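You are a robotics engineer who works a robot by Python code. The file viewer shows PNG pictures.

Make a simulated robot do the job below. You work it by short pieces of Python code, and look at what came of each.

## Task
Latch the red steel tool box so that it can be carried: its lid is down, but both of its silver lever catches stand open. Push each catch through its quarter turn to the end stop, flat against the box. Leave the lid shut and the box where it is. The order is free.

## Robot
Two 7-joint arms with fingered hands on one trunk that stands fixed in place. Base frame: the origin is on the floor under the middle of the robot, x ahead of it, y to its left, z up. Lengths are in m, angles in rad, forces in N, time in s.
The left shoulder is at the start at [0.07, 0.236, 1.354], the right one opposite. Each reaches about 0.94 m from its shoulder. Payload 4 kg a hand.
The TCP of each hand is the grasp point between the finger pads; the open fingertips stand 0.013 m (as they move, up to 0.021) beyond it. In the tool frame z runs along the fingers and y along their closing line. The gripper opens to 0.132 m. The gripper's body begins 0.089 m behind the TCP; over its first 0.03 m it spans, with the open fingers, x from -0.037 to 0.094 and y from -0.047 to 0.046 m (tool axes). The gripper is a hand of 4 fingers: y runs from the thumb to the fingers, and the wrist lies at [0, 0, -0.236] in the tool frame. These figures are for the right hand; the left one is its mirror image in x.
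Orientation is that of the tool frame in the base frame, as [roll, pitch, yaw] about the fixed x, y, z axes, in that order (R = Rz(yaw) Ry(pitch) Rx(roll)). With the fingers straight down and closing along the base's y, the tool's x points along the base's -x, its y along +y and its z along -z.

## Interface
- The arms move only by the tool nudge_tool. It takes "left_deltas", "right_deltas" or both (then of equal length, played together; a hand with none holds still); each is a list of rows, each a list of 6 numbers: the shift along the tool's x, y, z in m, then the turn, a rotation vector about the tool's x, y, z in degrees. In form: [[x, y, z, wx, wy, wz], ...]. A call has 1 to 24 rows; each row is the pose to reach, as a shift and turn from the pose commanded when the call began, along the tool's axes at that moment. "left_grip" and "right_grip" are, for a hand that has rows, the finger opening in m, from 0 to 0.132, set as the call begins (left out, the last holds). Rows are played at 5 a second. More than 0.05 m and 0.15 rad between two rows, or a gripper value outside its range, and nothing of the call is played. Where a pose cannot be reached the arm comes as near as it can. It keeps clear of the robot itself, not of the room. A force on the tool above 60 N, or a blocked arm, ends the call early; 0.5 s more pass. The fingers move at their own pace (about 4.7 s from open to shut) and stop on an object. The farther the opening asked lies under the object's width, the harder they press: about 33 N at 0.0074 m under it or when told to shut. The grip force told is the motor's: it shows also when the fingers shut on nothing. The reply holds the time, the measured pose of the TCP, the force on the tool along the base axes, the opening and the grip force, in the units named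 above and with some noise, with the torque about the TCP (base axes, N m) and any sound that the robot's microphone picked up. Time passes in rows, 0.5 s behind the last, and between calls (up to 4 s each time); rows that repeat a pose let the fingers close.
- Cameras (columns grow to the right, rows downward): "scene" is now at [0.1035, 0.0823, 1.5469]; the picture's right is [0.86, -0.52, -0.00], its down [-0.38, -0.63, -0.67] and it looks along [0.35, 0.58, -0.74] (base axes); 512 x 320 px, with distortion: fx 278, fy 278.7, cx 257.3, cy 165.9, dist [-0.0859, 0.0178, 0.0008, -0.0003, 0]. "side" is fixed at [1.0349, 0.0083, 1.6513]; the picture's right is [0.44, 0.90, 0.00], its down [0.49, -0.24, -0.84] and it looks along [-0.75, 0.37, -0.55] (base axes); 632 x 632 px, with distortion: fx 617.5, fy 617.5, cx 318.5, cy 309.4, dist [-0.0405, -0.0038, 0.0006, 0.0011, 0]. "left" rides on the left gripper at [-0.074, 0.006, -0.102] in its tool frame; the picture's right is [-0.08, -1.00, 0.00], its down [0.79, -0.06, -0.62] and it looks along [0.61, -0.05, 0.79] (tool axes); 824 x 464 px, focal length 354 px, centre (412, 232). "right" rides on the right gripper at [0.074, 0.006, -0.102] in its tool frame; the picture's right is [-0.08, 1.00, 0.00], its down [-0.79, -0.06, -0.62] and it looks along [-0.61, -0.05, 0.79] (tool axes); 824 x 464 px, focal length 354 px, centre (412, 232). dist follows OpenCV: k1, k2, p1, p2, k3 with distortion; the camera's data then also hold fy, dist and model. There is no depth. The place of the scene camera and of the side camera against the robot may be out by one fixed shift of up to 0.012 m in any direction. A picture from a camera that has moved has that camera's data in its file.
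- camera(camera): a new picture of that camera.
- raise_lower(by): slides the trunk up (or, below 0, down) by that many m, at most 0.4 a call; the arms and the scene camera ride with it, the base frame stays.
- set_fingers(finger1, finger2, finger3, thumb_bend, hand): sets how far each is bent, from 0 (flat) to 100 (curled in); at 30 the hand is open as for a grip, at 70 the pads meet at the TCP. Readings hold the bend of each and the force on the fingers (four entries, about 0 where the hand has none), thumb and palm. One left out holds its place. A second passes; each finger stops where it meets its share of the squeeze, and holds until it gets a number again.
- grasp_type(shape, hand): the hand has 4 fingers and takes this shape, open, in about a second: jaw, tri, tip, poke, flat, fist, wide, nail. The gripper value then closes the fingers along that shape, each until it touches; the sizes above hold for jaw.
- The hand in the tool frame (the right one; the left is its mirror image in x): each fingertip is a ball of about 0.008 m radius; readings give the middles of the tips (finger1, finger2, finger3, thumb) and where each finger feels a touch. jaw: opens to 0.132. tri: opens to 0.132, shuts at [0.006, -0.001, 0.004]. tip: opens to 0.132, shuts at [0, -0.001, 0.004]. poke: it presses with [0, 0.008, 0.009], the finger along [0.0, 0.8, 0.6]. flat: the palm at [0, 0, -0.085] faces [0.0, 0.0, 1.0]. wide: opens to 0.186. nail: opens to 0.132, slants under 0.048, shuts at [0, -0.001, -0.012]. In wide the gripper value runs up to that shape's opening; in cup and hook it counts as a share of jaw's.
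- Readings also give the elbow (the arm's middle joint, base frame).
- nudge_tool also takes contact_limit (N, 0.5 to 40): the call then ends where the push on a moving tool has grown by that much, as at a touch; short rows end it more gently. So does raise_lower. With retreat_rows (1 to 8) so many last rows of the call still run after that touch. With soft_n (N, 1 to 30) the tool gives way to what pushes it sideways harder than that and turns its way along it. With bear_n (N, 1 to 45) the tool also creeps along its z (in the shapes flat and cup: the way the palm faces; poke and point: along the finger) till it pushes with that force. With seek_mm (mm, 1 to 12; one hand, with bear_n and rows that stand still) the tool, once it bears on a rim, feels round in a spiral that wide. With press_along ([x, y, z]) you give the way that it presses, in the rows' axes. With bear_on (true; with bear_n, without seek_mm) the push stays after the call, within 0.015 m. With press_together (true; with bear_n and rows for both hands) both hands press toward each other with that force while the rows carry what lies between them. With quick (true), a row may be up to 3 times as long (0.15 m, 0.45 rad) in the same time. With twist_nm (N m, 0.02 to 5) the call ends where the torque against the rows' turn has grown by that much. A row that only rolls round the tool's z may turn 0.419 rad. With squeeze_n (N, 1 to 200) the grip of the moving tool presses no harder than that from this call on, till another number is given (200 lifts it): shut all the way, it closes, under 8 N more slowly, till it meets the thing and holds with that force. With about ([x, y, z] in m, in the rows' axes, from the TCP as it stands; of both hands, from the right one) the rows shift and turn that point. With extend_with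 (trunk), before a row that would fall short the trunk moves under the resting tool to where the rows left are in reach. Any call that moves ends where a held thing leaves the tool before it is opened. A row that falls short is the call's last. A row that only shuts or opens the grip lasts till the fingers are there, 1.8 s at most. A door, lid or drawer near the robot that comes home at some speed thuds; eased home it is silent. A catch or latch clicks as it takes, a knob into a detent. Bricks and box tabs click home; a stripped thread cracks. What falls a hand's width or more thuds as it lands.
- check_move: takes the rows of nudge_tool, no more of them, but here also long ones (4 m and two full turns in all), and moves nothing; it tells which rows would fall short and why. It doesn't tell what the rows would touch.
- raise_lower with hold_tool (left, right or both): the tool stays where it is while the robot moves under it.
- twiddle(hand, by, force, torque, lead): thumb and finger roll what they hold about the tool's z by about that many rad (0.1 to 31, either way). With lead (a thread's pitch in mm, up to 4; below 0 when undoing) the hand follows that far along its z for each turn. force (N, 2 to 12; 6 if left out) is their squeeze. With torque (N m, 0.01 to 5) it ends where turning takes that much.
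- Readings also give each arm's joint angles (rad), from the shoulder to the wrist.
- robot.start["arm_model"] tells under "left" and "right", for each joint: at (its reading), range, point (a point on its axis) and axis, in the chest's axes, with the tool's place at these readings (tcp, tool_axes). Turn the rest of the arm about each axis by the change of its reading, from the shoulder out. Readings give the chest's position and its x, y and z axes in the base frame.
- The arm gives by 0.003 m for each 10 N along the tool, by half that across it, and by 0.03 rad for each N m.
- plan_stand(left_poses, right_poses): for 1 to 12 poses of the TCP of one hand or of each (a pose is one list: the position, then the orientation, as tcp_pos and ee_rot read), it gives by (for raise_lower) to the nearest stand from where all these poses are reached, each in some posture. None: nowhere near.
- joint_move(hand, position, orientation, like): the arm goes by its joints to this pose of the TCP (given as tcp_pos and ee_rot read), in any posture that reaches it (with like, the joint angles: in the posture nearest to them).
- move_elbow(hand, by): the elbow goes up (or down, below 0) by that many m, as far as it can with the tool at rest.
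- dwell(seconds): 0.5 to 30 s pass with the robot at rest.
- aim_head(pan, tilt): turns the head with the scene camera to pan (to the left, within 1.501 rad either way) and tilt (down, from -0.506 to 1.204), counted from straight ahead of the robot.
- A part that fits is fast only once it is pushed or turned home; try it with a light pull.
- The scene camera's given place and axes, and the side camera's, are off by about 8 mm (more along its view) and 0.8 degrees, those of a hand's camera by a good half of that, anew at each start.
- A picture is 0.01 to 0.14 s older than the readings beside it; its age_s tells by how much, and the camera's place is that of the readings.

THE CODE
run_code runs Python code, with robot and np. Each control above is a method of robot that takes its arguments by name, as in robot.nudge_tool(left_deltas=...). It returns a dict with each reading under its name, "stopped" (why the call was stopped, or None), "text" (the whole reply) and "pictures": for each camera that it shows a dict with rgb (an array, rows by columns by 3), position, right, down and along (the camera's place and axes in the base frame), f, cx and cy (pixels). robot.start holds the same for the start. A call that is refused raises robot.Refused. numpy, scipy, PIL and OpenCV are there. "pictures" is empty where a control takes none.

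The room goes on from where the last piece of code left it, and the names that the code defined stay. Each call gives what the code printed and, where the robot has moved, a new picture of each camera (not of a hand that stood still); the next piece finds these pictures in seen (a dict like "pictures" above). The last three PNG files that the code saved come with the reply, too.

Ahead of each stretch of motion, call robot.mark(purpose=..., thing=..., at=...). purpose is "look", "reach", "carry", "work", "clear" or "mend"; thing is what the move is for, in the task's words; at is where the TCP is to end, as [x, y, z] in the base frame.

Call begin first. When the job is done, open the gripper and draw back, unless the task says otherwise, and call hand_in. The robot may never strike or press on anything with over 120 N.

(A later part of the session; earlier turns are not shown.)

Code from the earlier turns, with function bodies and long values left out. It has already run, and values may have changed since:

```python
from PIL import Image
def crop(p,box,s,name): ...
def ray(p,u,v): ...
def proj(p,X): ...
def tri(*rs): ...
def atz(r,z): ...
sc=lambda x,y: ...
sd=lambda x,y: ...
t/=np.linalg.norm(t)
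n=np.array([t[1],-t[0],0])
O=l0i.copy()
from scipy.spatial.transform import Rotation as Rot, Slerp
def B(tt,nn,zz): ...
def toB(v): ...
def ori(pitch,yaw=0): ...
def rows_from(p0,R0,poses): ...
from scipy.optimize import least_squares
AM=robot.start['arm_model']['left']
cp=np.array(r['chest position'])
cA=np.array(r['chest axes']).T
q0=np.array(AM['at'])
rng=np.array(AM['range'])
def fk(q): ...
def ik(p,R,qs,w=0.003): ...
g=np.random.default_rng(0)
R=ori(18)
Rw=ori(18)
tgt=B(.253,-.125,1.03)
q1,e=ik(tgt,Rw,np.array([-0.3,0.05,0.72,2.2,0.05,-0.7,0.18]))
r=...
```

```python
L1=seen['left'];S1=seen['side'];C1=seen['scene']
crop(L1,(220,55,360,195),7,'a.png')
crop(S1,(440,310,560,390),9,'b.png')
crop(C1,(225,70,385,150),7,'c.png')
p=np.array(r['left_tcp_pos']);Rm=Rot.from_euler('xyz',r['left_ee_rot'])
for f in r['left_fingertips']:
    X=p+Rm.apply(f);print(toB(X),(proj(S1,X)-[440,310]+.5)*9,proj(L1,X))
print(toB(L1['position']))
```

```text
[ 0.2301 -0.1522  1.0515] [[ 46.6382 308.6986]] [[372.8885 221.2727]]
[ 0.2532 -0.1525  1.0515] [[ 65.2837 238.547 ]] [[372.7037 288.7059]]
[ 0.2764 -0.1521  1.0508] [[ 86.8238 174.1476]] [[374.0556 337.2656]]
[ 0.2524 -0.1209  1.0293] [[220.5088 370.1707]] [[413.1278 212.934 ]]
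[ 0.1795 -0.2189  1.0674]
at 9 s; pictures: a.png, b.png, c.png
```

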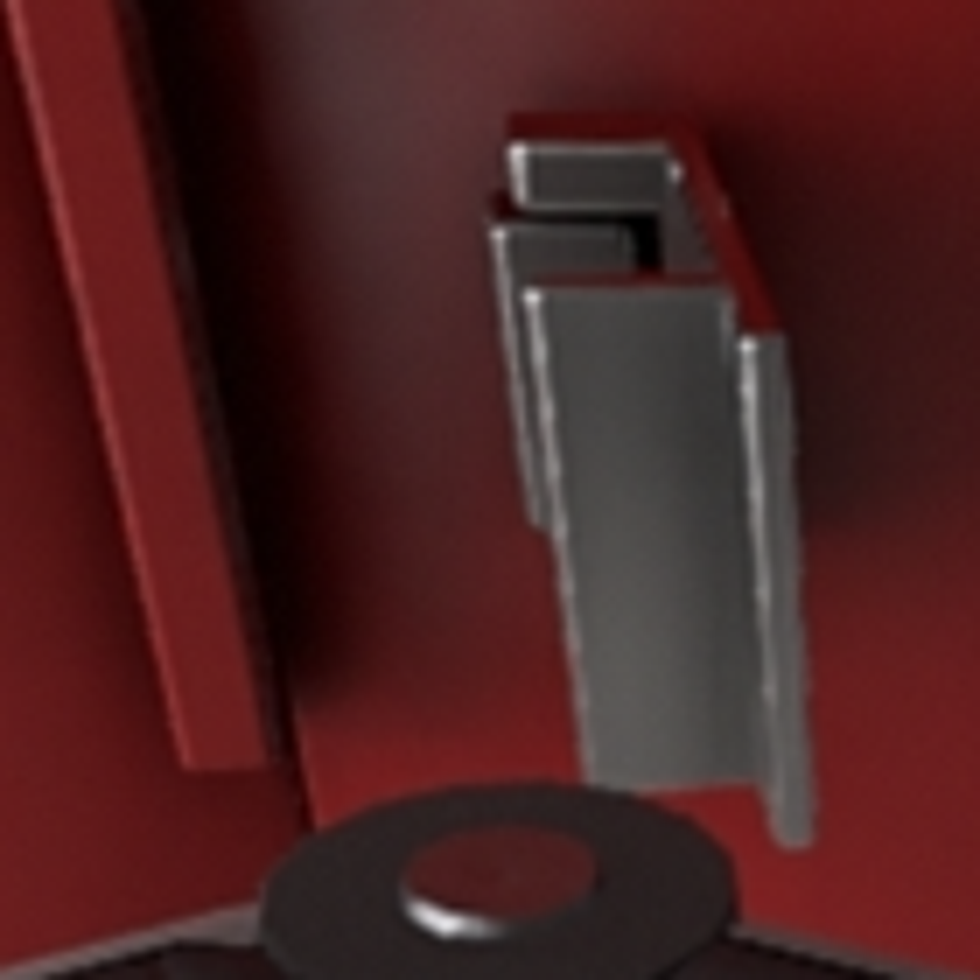

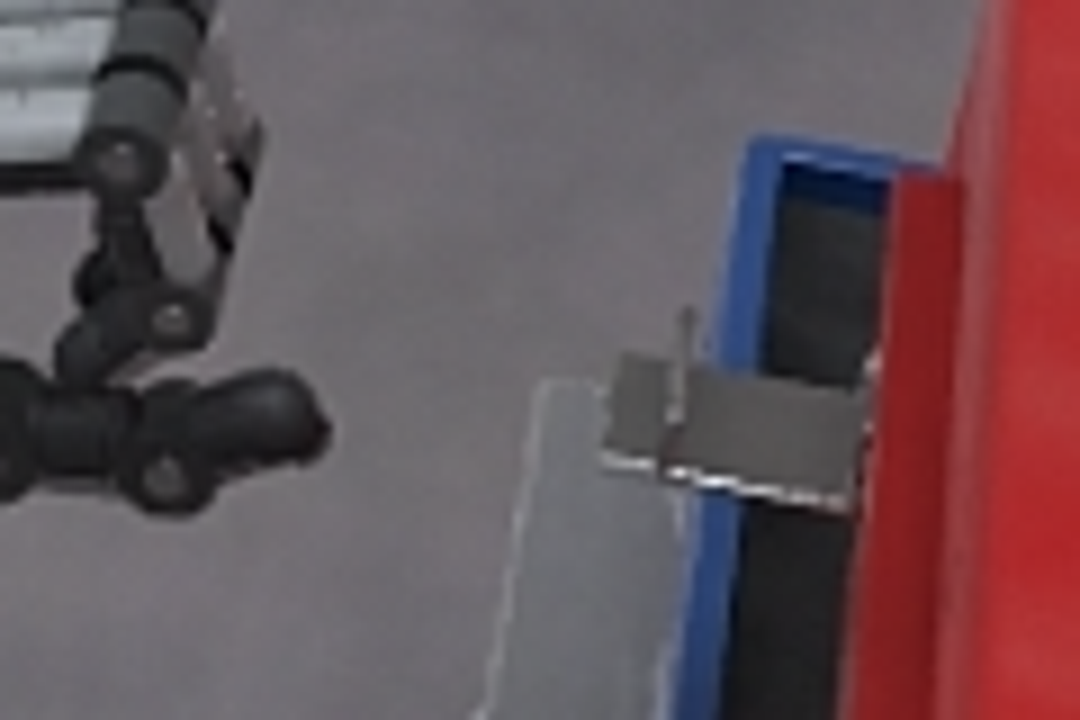

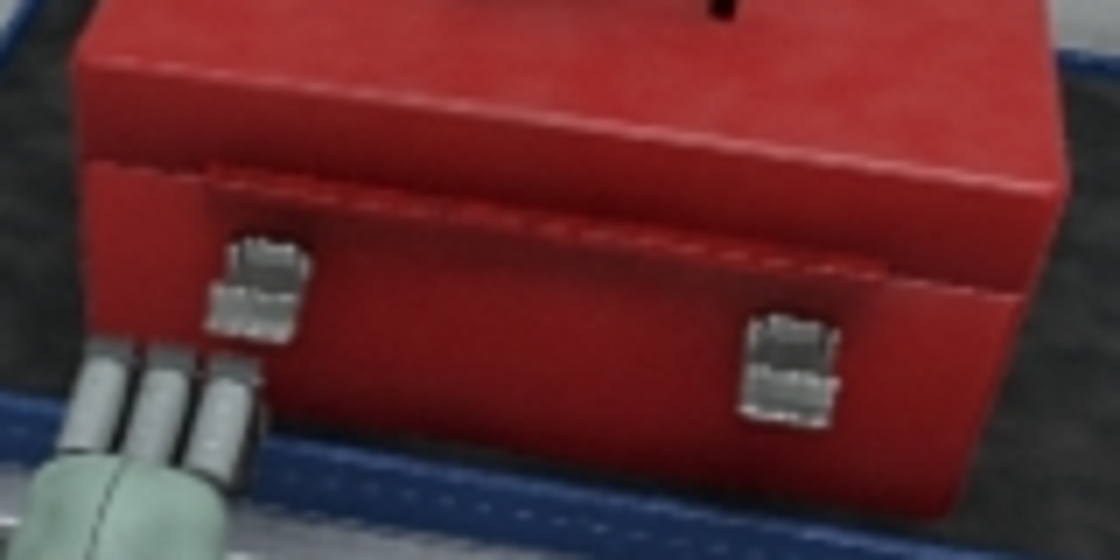

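```python
from PIL import ImageDraw
def overlay(pic,box,s,Xs,name,rad=0.008,gamma=0.6):
    a=(255*(pic['rgb']/255.)**gamma).astype(np.uint8)
    im=Image.fromarray(a).crop(box); im=im.resize((im.width*s,im.height*s),Image.BICUBIC);d=ImageDraw.Draw(im)
    for X in Xs:
        u=(proj(pic,X)[0]-box[:2]+.5)*s; rr=rad*pic['f']/((X-pic['position'])@pic['along'])*s
        d.ellipse([u[0]-rr,u[1]-rr,u[0]+rr,u[1]+rr],outline=(0,255,0)); d.ellipse([u[0]-2,u[1]-2,u[0]+2,u[1]+2],fill=(0,255,0))
    im.save(name)
tips1=[p+Rm.apply(f) for f in r['left_fingertips']]
overlay(L1,(300,170,480,380),5,tips1,'a.png')
overlay(S1,(430,310,500,380),12,tips1,'b.png')
pr=np.array(r['right_tcp_pos']);Rr=Rot.from_euler('xyz',r['right_ee_rot'])
tipsR=[pr+Rr.apply(f) for f in r['right_fingertips']]
overlay(S1,(0,300,200,400),5,tipsR,'c.png')
```

```text
at 9 s; pictures: a.png, b.png, c.png
```

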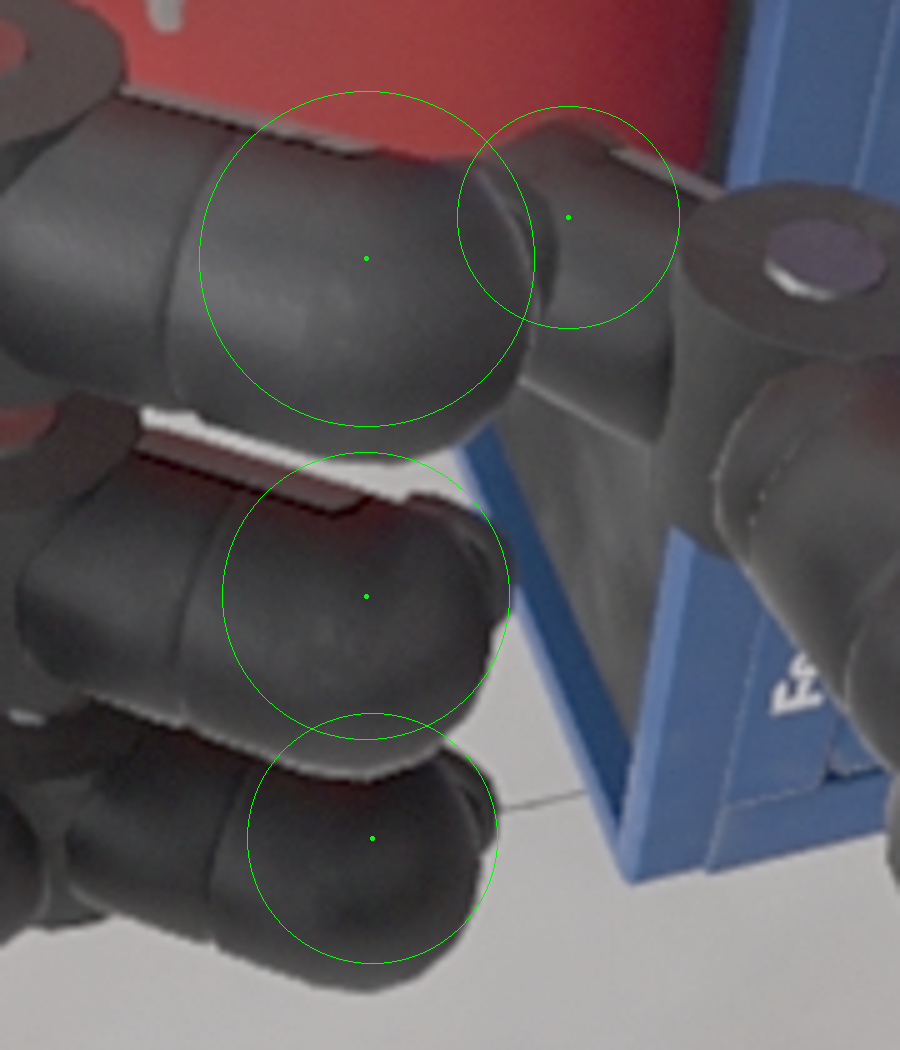

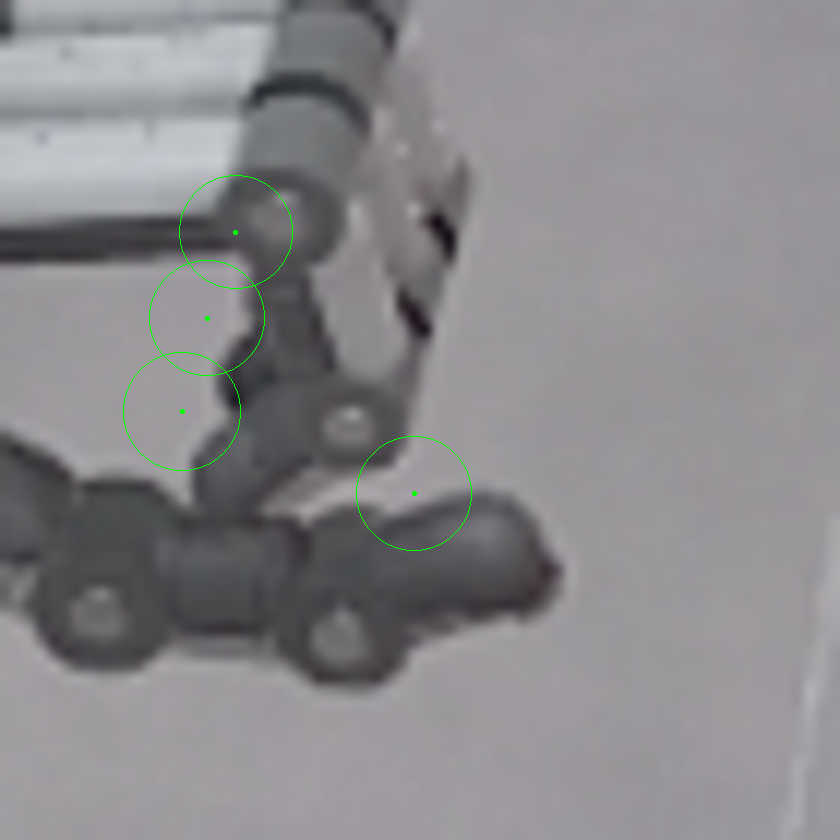

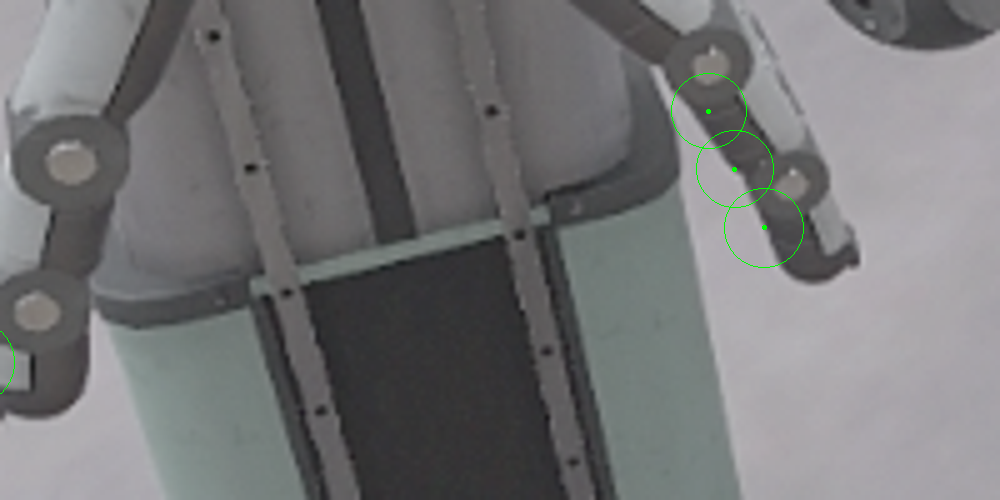

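```python
def px(o,s,x,y): return np.array([o[0]+x/s-.5,o[1]+y/s-.5])
cams={'L':L1,'S':S1,'C':C1}
known=[('S',tips1[3],px((430,310),12,487,553),.7),('S',tips1[0],px((430,310),12,250,475),1),('S',tipsR[2],px((0,300),5,813,245),1.5),('S',tipsR[3],px((0,300),5,43,378),1.5),
('L',tips1[0],px((300,170),5,372,303),4),('L',tips1[1],px((300,170),5,355,640),3),('L',tips1[2],px((300,170),5,360,870),3),('L',tips1[3],px((300,170),5,560,238),3)]
l=lambda x,y:px((220,55),7,x,y); s9=lambda x,y:px((440,310),9,x,y); c7=lambda x,y:px((225,70),7,x,y); s7=lambda x,y:px((470,320),7,x,y)
obs={'Btipnear':{'L':l(745,340),'S':s9(600,456),'C':c7(290,340)},
'Btipfar':{'L':l(778,848),'S':s9(622,350),'C':c7(208,328)},
'Bhooknear':{'L':l(527,290),'S':s9(675,412),'C':c7(303,295)},
'Bhookfar':{'L':l(585,787),'S':s9(686,308),'C':c7(212,285)},
'lipfar':{'L':l(185,770),'S':s9(893,175),'C':c7(205,178)},
'Atipnear':{'S':s7(153,956),'C':c7(830,424)},
'Atipfar':{'S':s7(172,828),'C':c7(741,412)},
'lipnear':{'S':s7(418,890),'C':c7(885,275)},
'lidnear':{'S':s7(540,955),'C':c7(1065,188)},
'lidfar':{'S':px((490,270),7,450,152),'C':c7(78,58)}}
def adj(pic,x):
    q=dict(pic);Rr=Rot.from_rotvec(x[3:]);q['position']=pic['position']+x[:3]
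    for k in('right','down','along'):q[k]=Rr.apply(pic[k])
    return q
names=list(obs)
X0=np.concatenate([np.zeros(18)]+[tri(*[ray(cams[c],*u) for c,u in obs[k].items()])[0] for k in names])
def res(x):
    cs={c:adj(cams[c],x[6*i:6*i+6]) for i,c in enumerate('LSC')};o=[]
    for i,(a,b) in enumerate([(.003,.006),(.009,.01),(.009,.01)]): o+=[x[6*i:6*i+3]/a,x[6*i+3:6*i+6]/b]
    for c,X,u,sg in known:o.append((proj(cs[c],X)[0]-u)/sg)
    Q={k:x[18+3*j:21+3*j] for j,k in enumerate(names)}
    for k in names:
        for c,u in obs[k].items():o.append((proj(cs[c],Q[k])[0]-u)/.7)
    for a,b in[('Btipnear','Btipfar'),('Btipnear','Atipnear'),('Atipnear','Atipfar'),('lipfar','lipnear'),('lidnear','lidfar'),('Bhooknear','Bhookfar')]:o.append([(Q[a][2]-Q[b][2])/.001])
    return np.concatenate(o)
sol=least_squares(res,X0,x_scale=.01);x=sol.x;print(sol.cost,x[:18].reshape(3,6))
Q={k:x[18+3*j:21+3*j] for j,k in enumerate(names)}
for k in names:print(k,toB(Q[k]))
cs={c:adj(cams[c],x[6*i:6*i+6]) for i,c in enumerate('LSC')};xc=x.copy()
def att(r_,tt):
    o,d=r_;return toB(o+d*(tt-(o-O)@t)/(d@t))
tn=toB(Q['Btipnear'])[0]
for nm,u in [('plate root bottom',(690,122)),('plate root top',(665,140)),('tip bottom',(785,335)),('hook base',(730,290))]:print(nm,att(ray(cs['L'],*l(*u)),tn))
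print('root near side',att(ray(cs['S'],*s9(850,503)),tn))
```

```text
6.555509840266888 [[ 0.0019 -0.     -0.0006 -0.0019 -0.0006 -0.0004]
 [ 0.0034 -0.0062  0.0058  0.0026  0.0052  0.0087]
 [ 0.0046  0.0027 -0.0002  0.0012 -0.0007 -0.0028]]
Btipnear [ 0.23   -0.0626  1.0504]
Btipfar [ 0.2652 -0.062   1.0505]
Bhooknear [ 0.2303 -0.0514  1.0624]
Bhookfar [ 0.2646 -0.0521  1.0626]
lipfar [ 0.2762 -0.0216  1.092 ]
Atipnear [ 0.0104 -0.0616  1.0499]
Atipfar [ 0.0462 -0.062   1.0497]
lipnear [-0.0007 -0.0194  1.092 ]
lidnear [-0.0568 -0.0046  1.1347]
lidfar [ 0.3321 -0.0083  1.1343]
plate root bottom [ 0.23   -0.0137  1.0481]
plate root top [ 0.23   -0.0185  1.0504]
tip bottom [ 0.23   -0.0619  1.0479]
hook base [ 0.23   -0.0531  1.0501]
root near side [ 0.23   -0.0193  1.0515]
at 9 s; pictures: none, as the robot has not moved
```

```python
TH=np.array([0,0,0.004])
def tcp_for(tt,nn,zz): return B(tt,nn,zz)-Rw.apply(TH)
def state(r):
    p=np.array(r['left_tcp_pos']);Rm=Rot.from_euler('xyz',r['left_ee_rot']);F=np.array(r['left_contact_force'])
    print('thumb',toB(p+Rm.apply(r['left_fingertips'][3])),'F(t,n,z)',np.array([F@t,F@n,F[2]]).round(1),'ff',r['left_finger forces'],'tip',r['left_fingertips'][3],'stopped',r['stopped'])
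    print([ln for ln in r['text'].split('\n') if not ln.startswith(('left_','right_','chest','trunk','head'))])
hn,hz=-0.015,1.058
def arc(th,a=0.034,b=0.018):
    th=np.radians(th);return hn-a*np.cos(th)-b*np.sin(th),hz+a*np.sin(th)-b*np.cos(th)
tB,tA=0.2476,0.0285
cmd=tgt.copy()
g1=tcp_for(tB,-0.050,1.032)
robot.mark(purpose="reach",thing="left lever catch of the tool box",at=list(map(float,g1)))
r=robot.nudge_tool(left_deltas=rows_from(cmd,Rw,[(cmd+(g1-cmd)*s_,Rw) for s_ in (.15,.4,.65,.87,1)]));state(r);cmd=g1
L2=r['pictures'].get('left')
if r['stopped'] is None and np.linalg.norm(r['left_contact_force'])<3:
    path=[tcp_for(tB,*arc(th)) for th in np.arange(0,91,7.5)]
    robot.mark(purpose="work",thing="left lever catch of the tool box",at=list(map(float,path[-1])))
    r=robot.nudge_tool(left_deltas=rows_from(cmd,Rw,[(q,Rw) for q in path]),contact_limit=12);state(r);cmd=path[-1]
```

```text
thumb [ 0.2465 -0.05    1.0322] F(t,n,z) [-0.3  0.  -0.6] ff [0.0, 0.0, 0.1, 0.0, 0.0, 0.0] tip [-0.0006, 0.0, 0.004] stopped None
['time_s: 10.6', "left joints allow a turn about the tool's z of: [4.189, -1.396]"]
thumb [ 0.2476 -0.0347  1.0938] F(t,n,z) [ 1.4 -5.5  0.4] ff [0.1, 0.0, 0.0, 0.0, 5.8, 0.0] tip [-0.0003, 0.0015, 0.0028] stopped None
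['time_s: 13.8', "left joints allow a turn about the tool's z of: [4.189, -1.571]", 'heard: click']
at 14 s; pictures: scene, left, side
```

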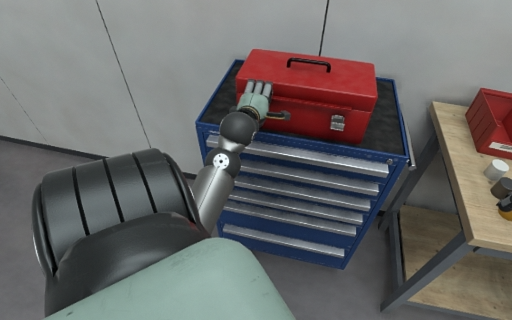

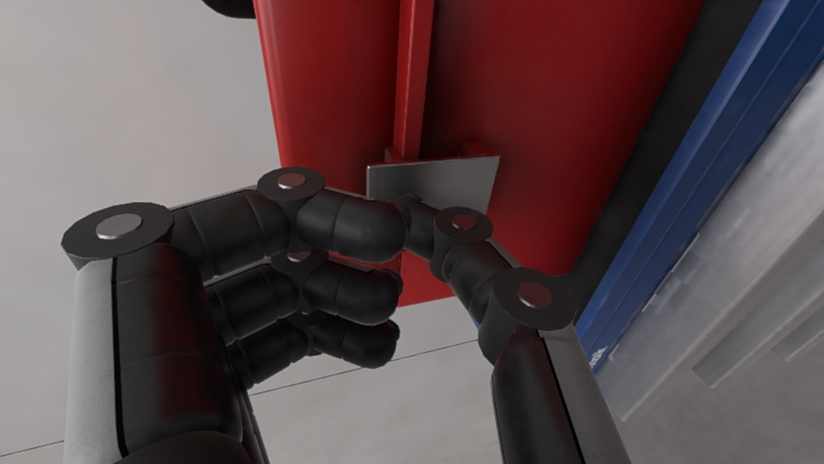

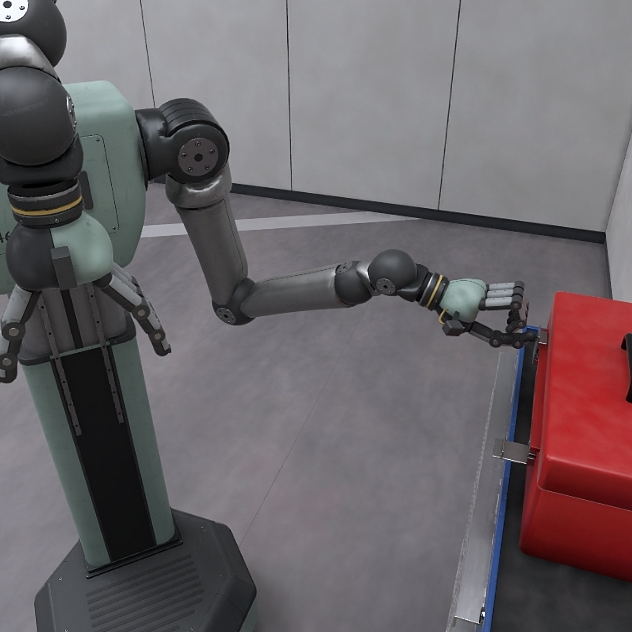

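```python
L3=adj(seen['left'],xc[:6]);S3=adj(seen['side'],xc[6:12])
overlay(L3,(350,120,520,220),7,[],'a.png')
overlay(S3,(500,310,570,380),12,[],'b.png')
for u in [(368,166),(499,156)]:print(att(ray(L3,*u),tn))
d=np.abs(S3['rgb'].astype(int)-S1['rgb']).astype(np.uint8);Image.fromarray(np.clip(d.astype(int)*4,0,255).astype(np.uint8)).save('c.png')
```

```text
[ 0.23   -0.0228  1.1053]
[ 0.23   -0.0234  1.0543]
at 14 s; pictures: a.png, b.png, c.png
```

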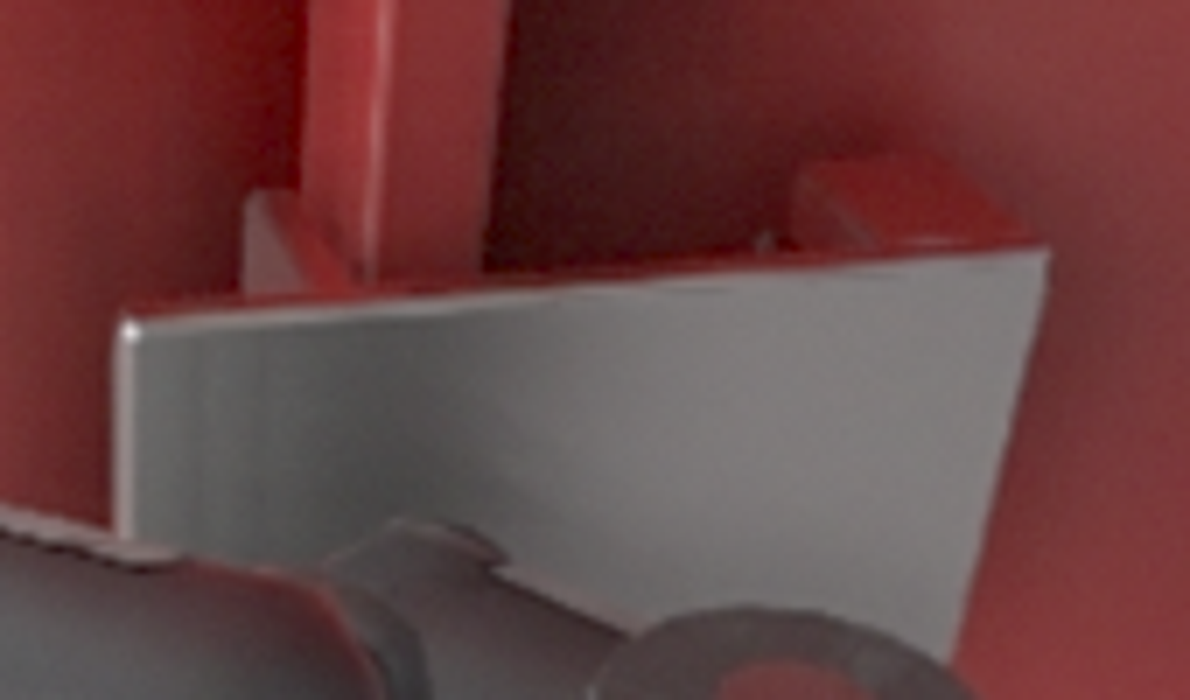

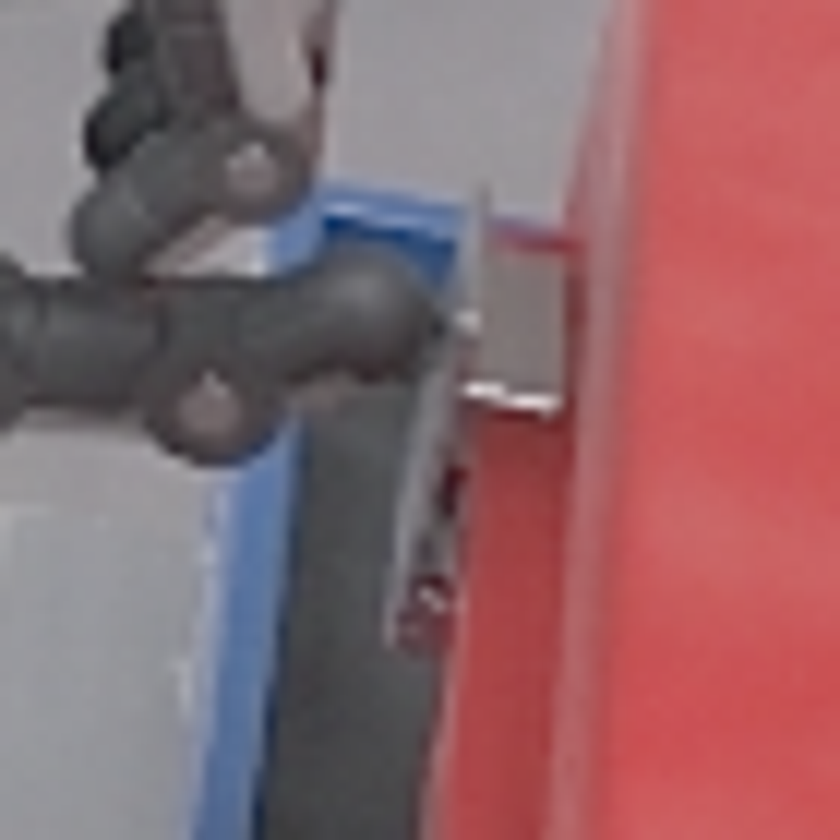

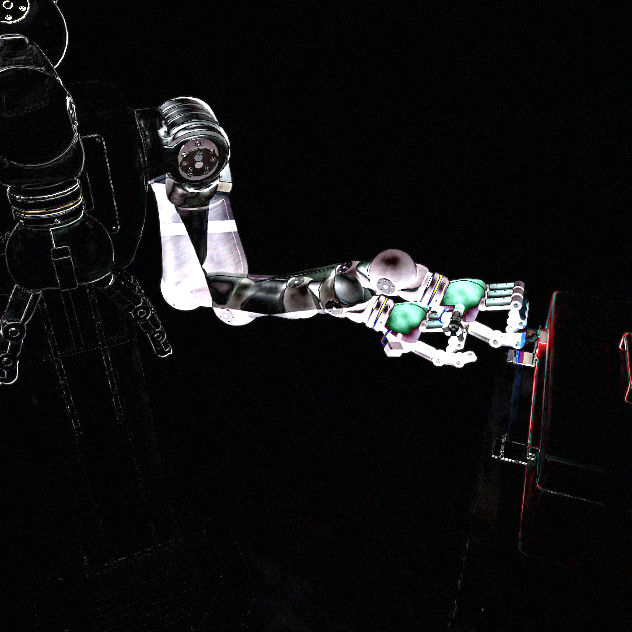

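```python
from scipy.interpolate import CubicSpline
key=np.array([[tB,-.033,1.092],[tB-.012,-.062,1.085],[.16,-.088,1.052],[.07,-.083,1.033],[tA+.004,-.064,1.031],[tA,-.050,1.032]])
dd=np.r_[0,np.cumsum(np.linalg.norm(np.diff(key,axis=0),axis=1))];sp=CubicSpline(dd/dd[-1],key)
u=np.linspace(0,1,13)[1:];u=0.4*u+0.6*(3*u**2-2*u**3)
pts_=sp(u);print(pts_)
rows=rows_from(cmd,Rw,[(tcp_for(*q),Rw) for q in pts_])
chk=robot.check_move(left_deltas=rows+rows_from(cmd,Rw,[(tcp_for(tA,*arc(th)),Rw) for th in (0,45,90)]));print(chk['text'])
if 'short' not in chk['text']:
    g2=tcp_for(*pts_[-1])
    robot.mark(purpose="reach",thing="right lever catch of the tool box",at=list(map(float,g2)))
    r=robot.nudge_tool(left_deltas=rows);state(r);cmd=g2;print(r['left_joint angles'],r['left_ee_rot'],Rw.as_euler('xyz'))
```

```text
[[ 0.2448 -0.0456  1.0901]
 [ 0.237  -0.0603  1.0857]
 [ 0.2223 -0.0732  1.0783]
 [ 0.2005 -0.0821  1.0681]
 [ 0.1736 -0.0868  1.057 ]
 [ 0.1454 -0.0889  1.0473]
 [ 0.1178 -0.0891  1.0402]
 [ 0.091  -0.0868  1.0355]
 [ 0.0649 -0.0818  1.0325]
 [ 0.0431 -0.0737  1.031 ]
 [ 0.0313 -0.0619  1.0311]
 [ 0.0285 -0.05    1.032 ]]
every row is in reach
left fingertips at the last pose, as now bent (base frame): [[0.615, 0.457, 1.114], [0.599, 0.473, 1.114], [0.582, 0.49, 1.114], [0.621, 0.495, 1.093]]
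thumb [ 0.0266 -0.0492  1.0322] F(t,n,z) [ 0.1  1.3 -0.1] ff [0.1, 0.0, 0.1, 0.1, 0.1, 0.1] tip [-0.0004, 0.0002, 0.0036] stopped None
['time_s: 16.7', "left joints allow a turn about the tool's z of: [3.491, -0.175]"]
[0.11, -0.131, 0.201, 1.888, 0.73, -0.539, -0.4] [1.885, -0.004, 2.35] [1.885  0.     2.3514]
at 17 s; pictures: scene, left, side
```

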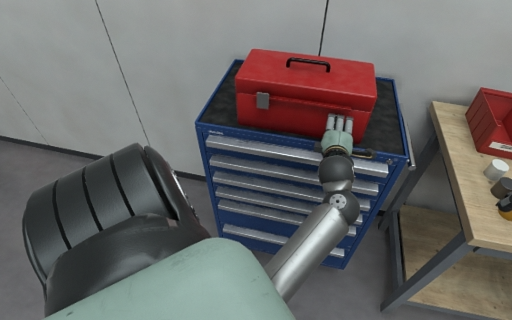

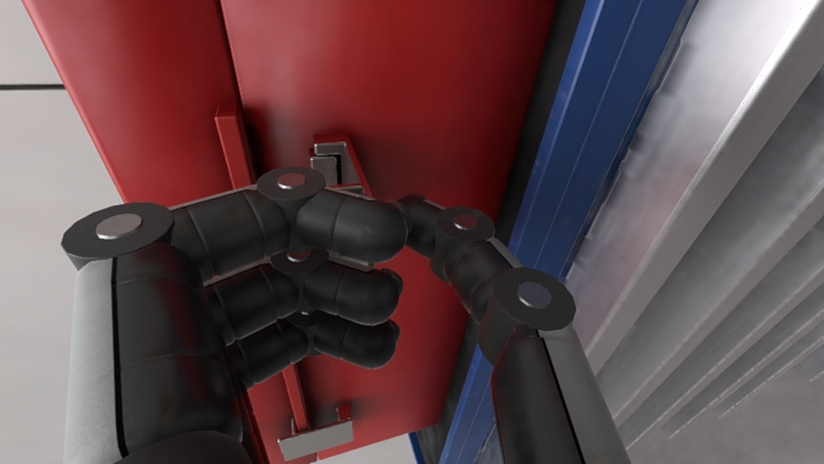

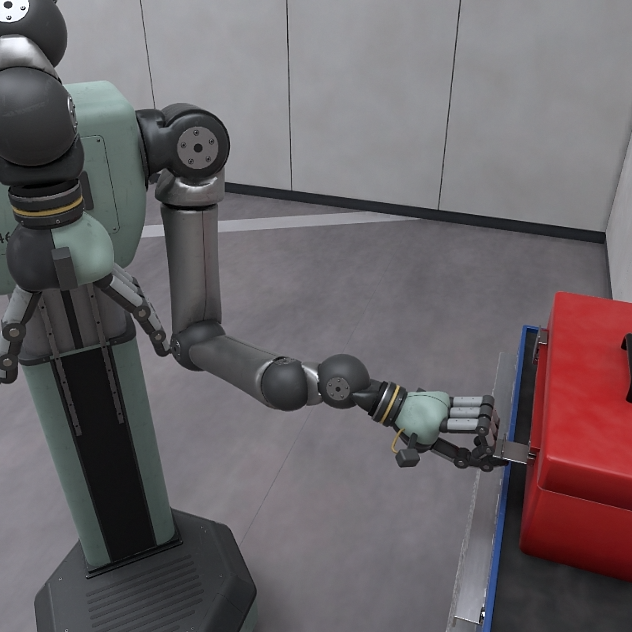

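```python
path=[tcp_for(tA,*arc(th))+n*0.0005 for th in np.arange(0,91,7.5)]
robot.mark(purpose="work",thing="right lever catch of the tool box",at=list(map(float,path[-1])))
r=robot.nudge_tool(left_deltas=rows_from(cmd,Rw,[(q,Rw) for q in path]),contact_limit=12);state(r);cmd=path[-1]
L4=adj(robot.camera(camera='left')['pictures']['left'],xc[:6]);S4=adj(robot.camera(camera='side')['pictures']['side'],xc[6:12])
overlay(L4,(350,120,520,220),7,[],'a.png')
overlay(S4,(490,410,560,480),12,[],'b.png')
```

```text
thumb [ 0.028  -0.0338  1.0931] F(t,n,z) [ 0.8 -3.6 -0.2] ff [0.1, 0.0, 0.0, 0.0, 4.0, 0.0] tip [0.0007, 0.0008, 0.0032] stopped None
['time_s: 19.9', "left joints allow a turn about the tool's z of: [6.283, -0.175]", 'heard: click']
at 20 s; pictures: scene, left, side, a.png, b.png
```

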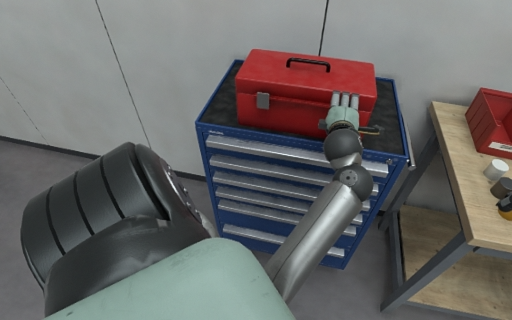

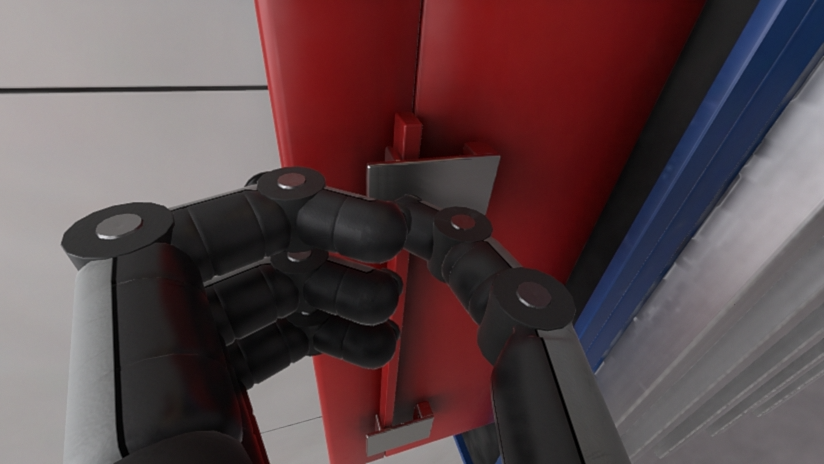

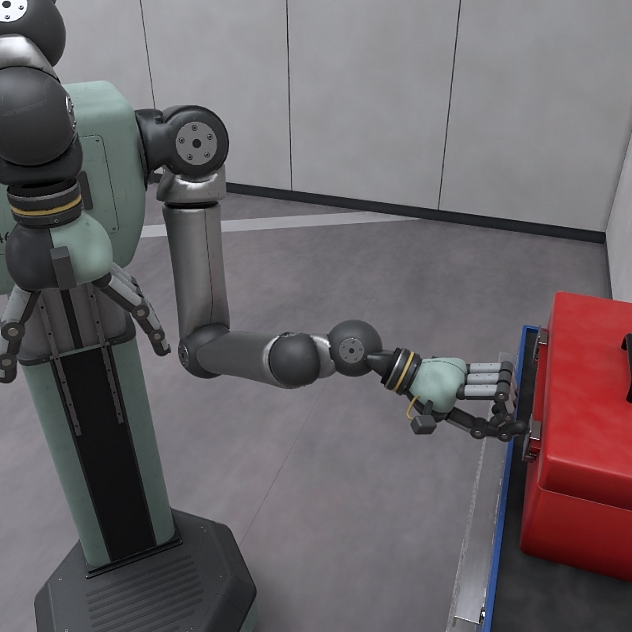

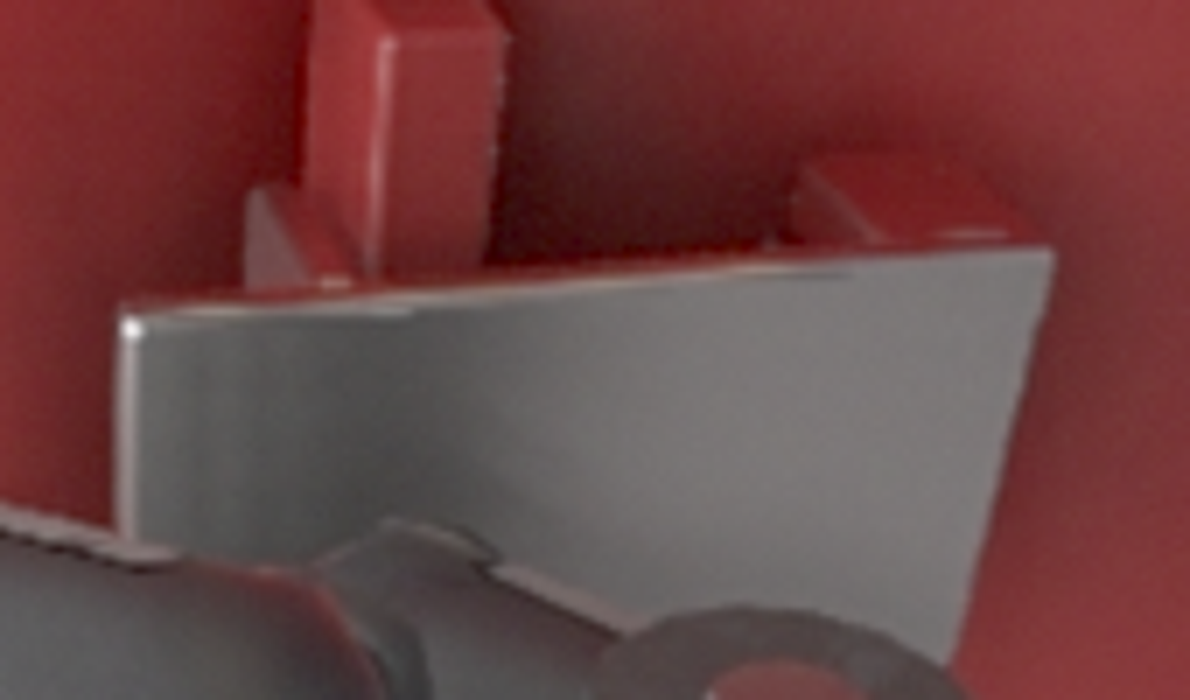

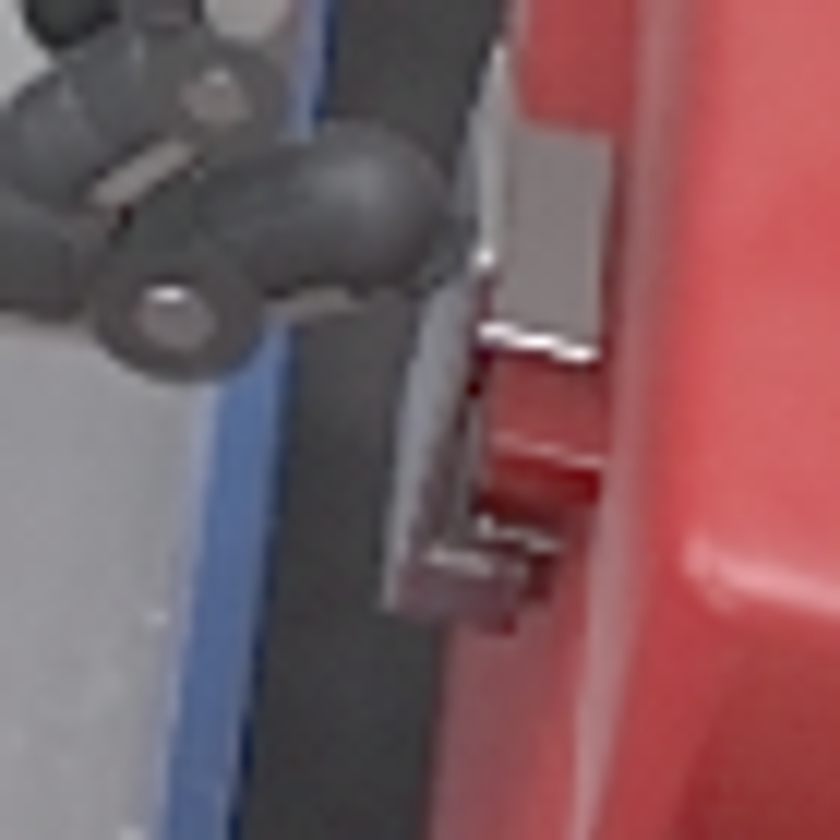

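```python
g3=tcp_for(tA+.03,-0.165,1.125)
rows=rows_from(cmd,Rw,[(cmd+(g3-cmd)*s_,Rw) for s_ in (.08,.25,.48,.72,.9,1)])
chk=robot.check_move(left_deltas=rows);print(chk['text'])
if 'short' not in chk['text']:
    robot.mark(purpose="clear",thing="red steel tool box",at=list(map(float,g3)))
    r=robot.nudge_tool(left_deltas=rows);state(r);cmd=g3
    r=robot.grasp_type(shape='jaw',hand='left');state(r);print(r['left_finger_gap'])
    S5=robot.camera(camera='side')['pictures']['side'];C5=robot.camera(camera='scene')['pictures']['scene']
    overlay(S5,(490,315,570,475),7,[],'a.png');overlay(C5,(225,40,395,160),6,[],'b.png',gamma=1)
```

```text
every row is in reach
left fingertips at the last pose, as now bent (base frame): [[0.5, 0.385, 1.147], [0.484, 0.402, 1.147], [0.468, 0.418, 1.147], [0.506, 0.424, 1.126]]
thumb [ 0.0574 -0.1659  1.126 ] F(t,n,z) [-0.6  0.  -1.2] ff [0.1, 0.0, 0.1, 0.0, 0.1, 0.0] tip [-0.0002, -0.0001, 0.0031] stopped None
['time_s: 21.9', "left joints allow a turn about the tool's z of: [2.094, -0.175]"]
thumb [ 0.0582 -0.186   1.057 ] F(t,n,z) [0.3 0.4 0. ] ff [0.1, 0.0, 0.1, 0.1, 0.0, 0.0] tip [0.0004, -0.0721, 0.0054] stopped None
['time_s: 22.8']
0.131
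at 23 s; pictures: scene, left, side, a.png, b.png
```

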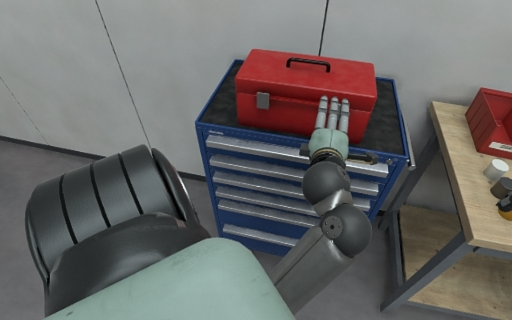

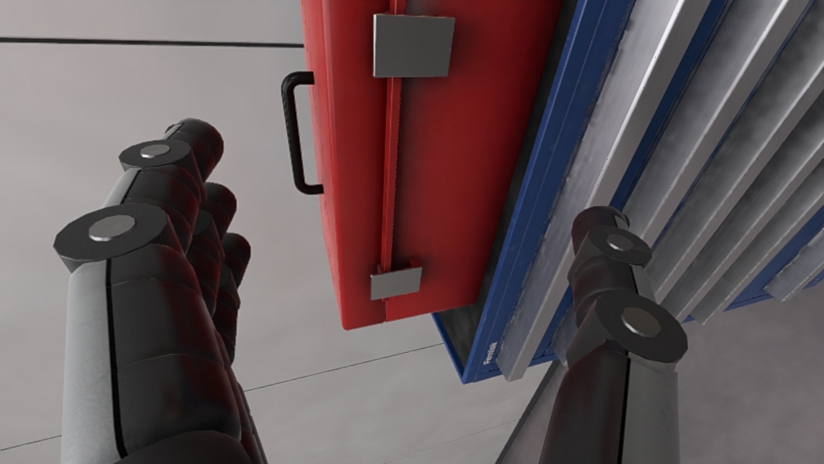

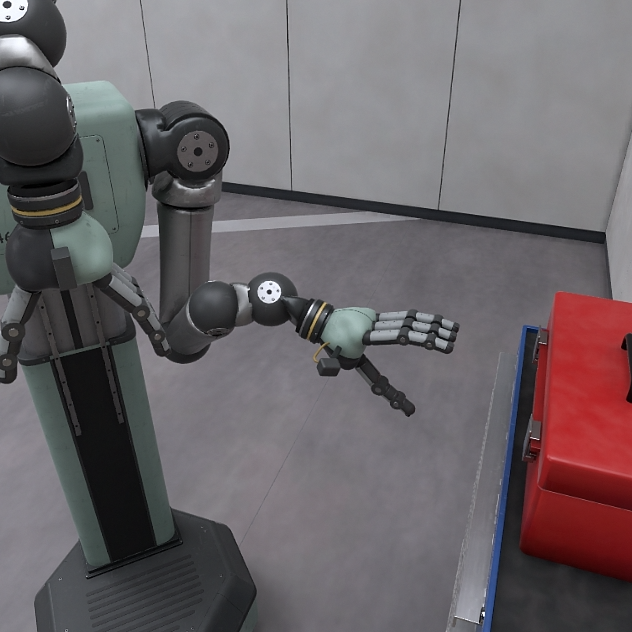

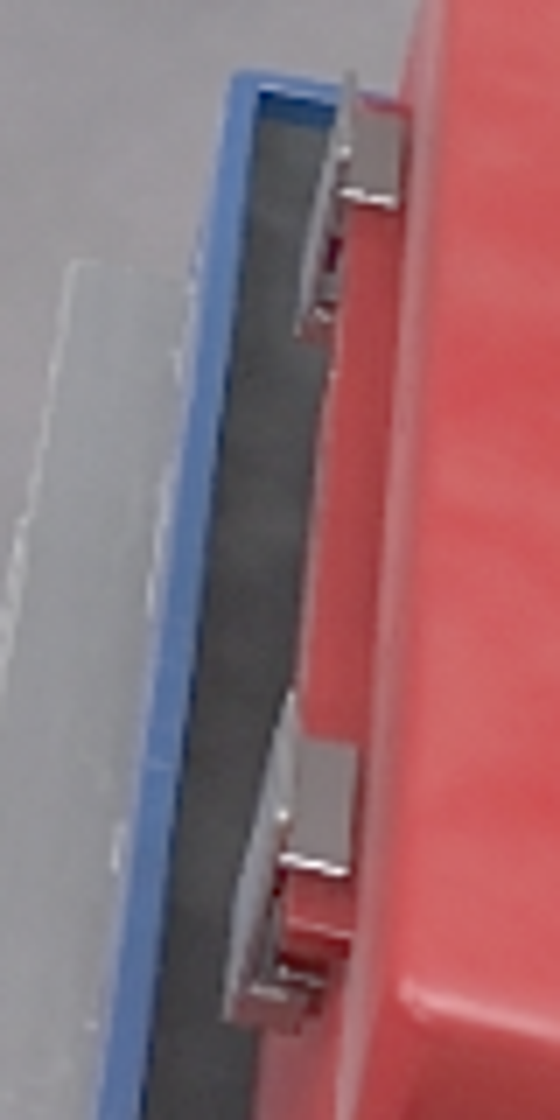

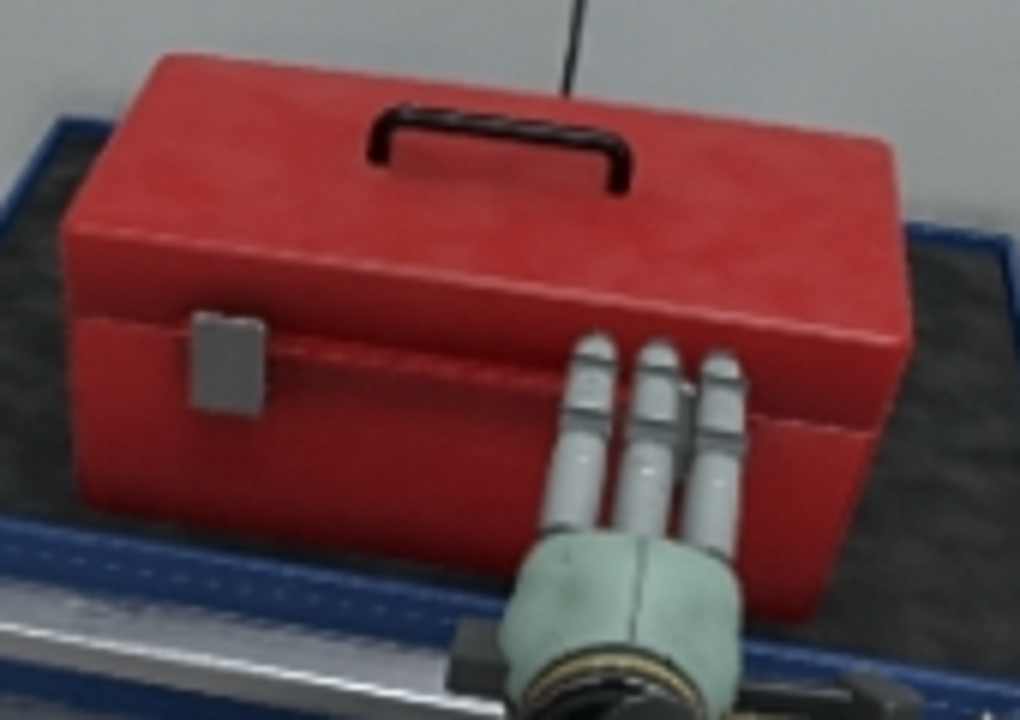

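Request:
hand_in()

```text
Handed in.
```

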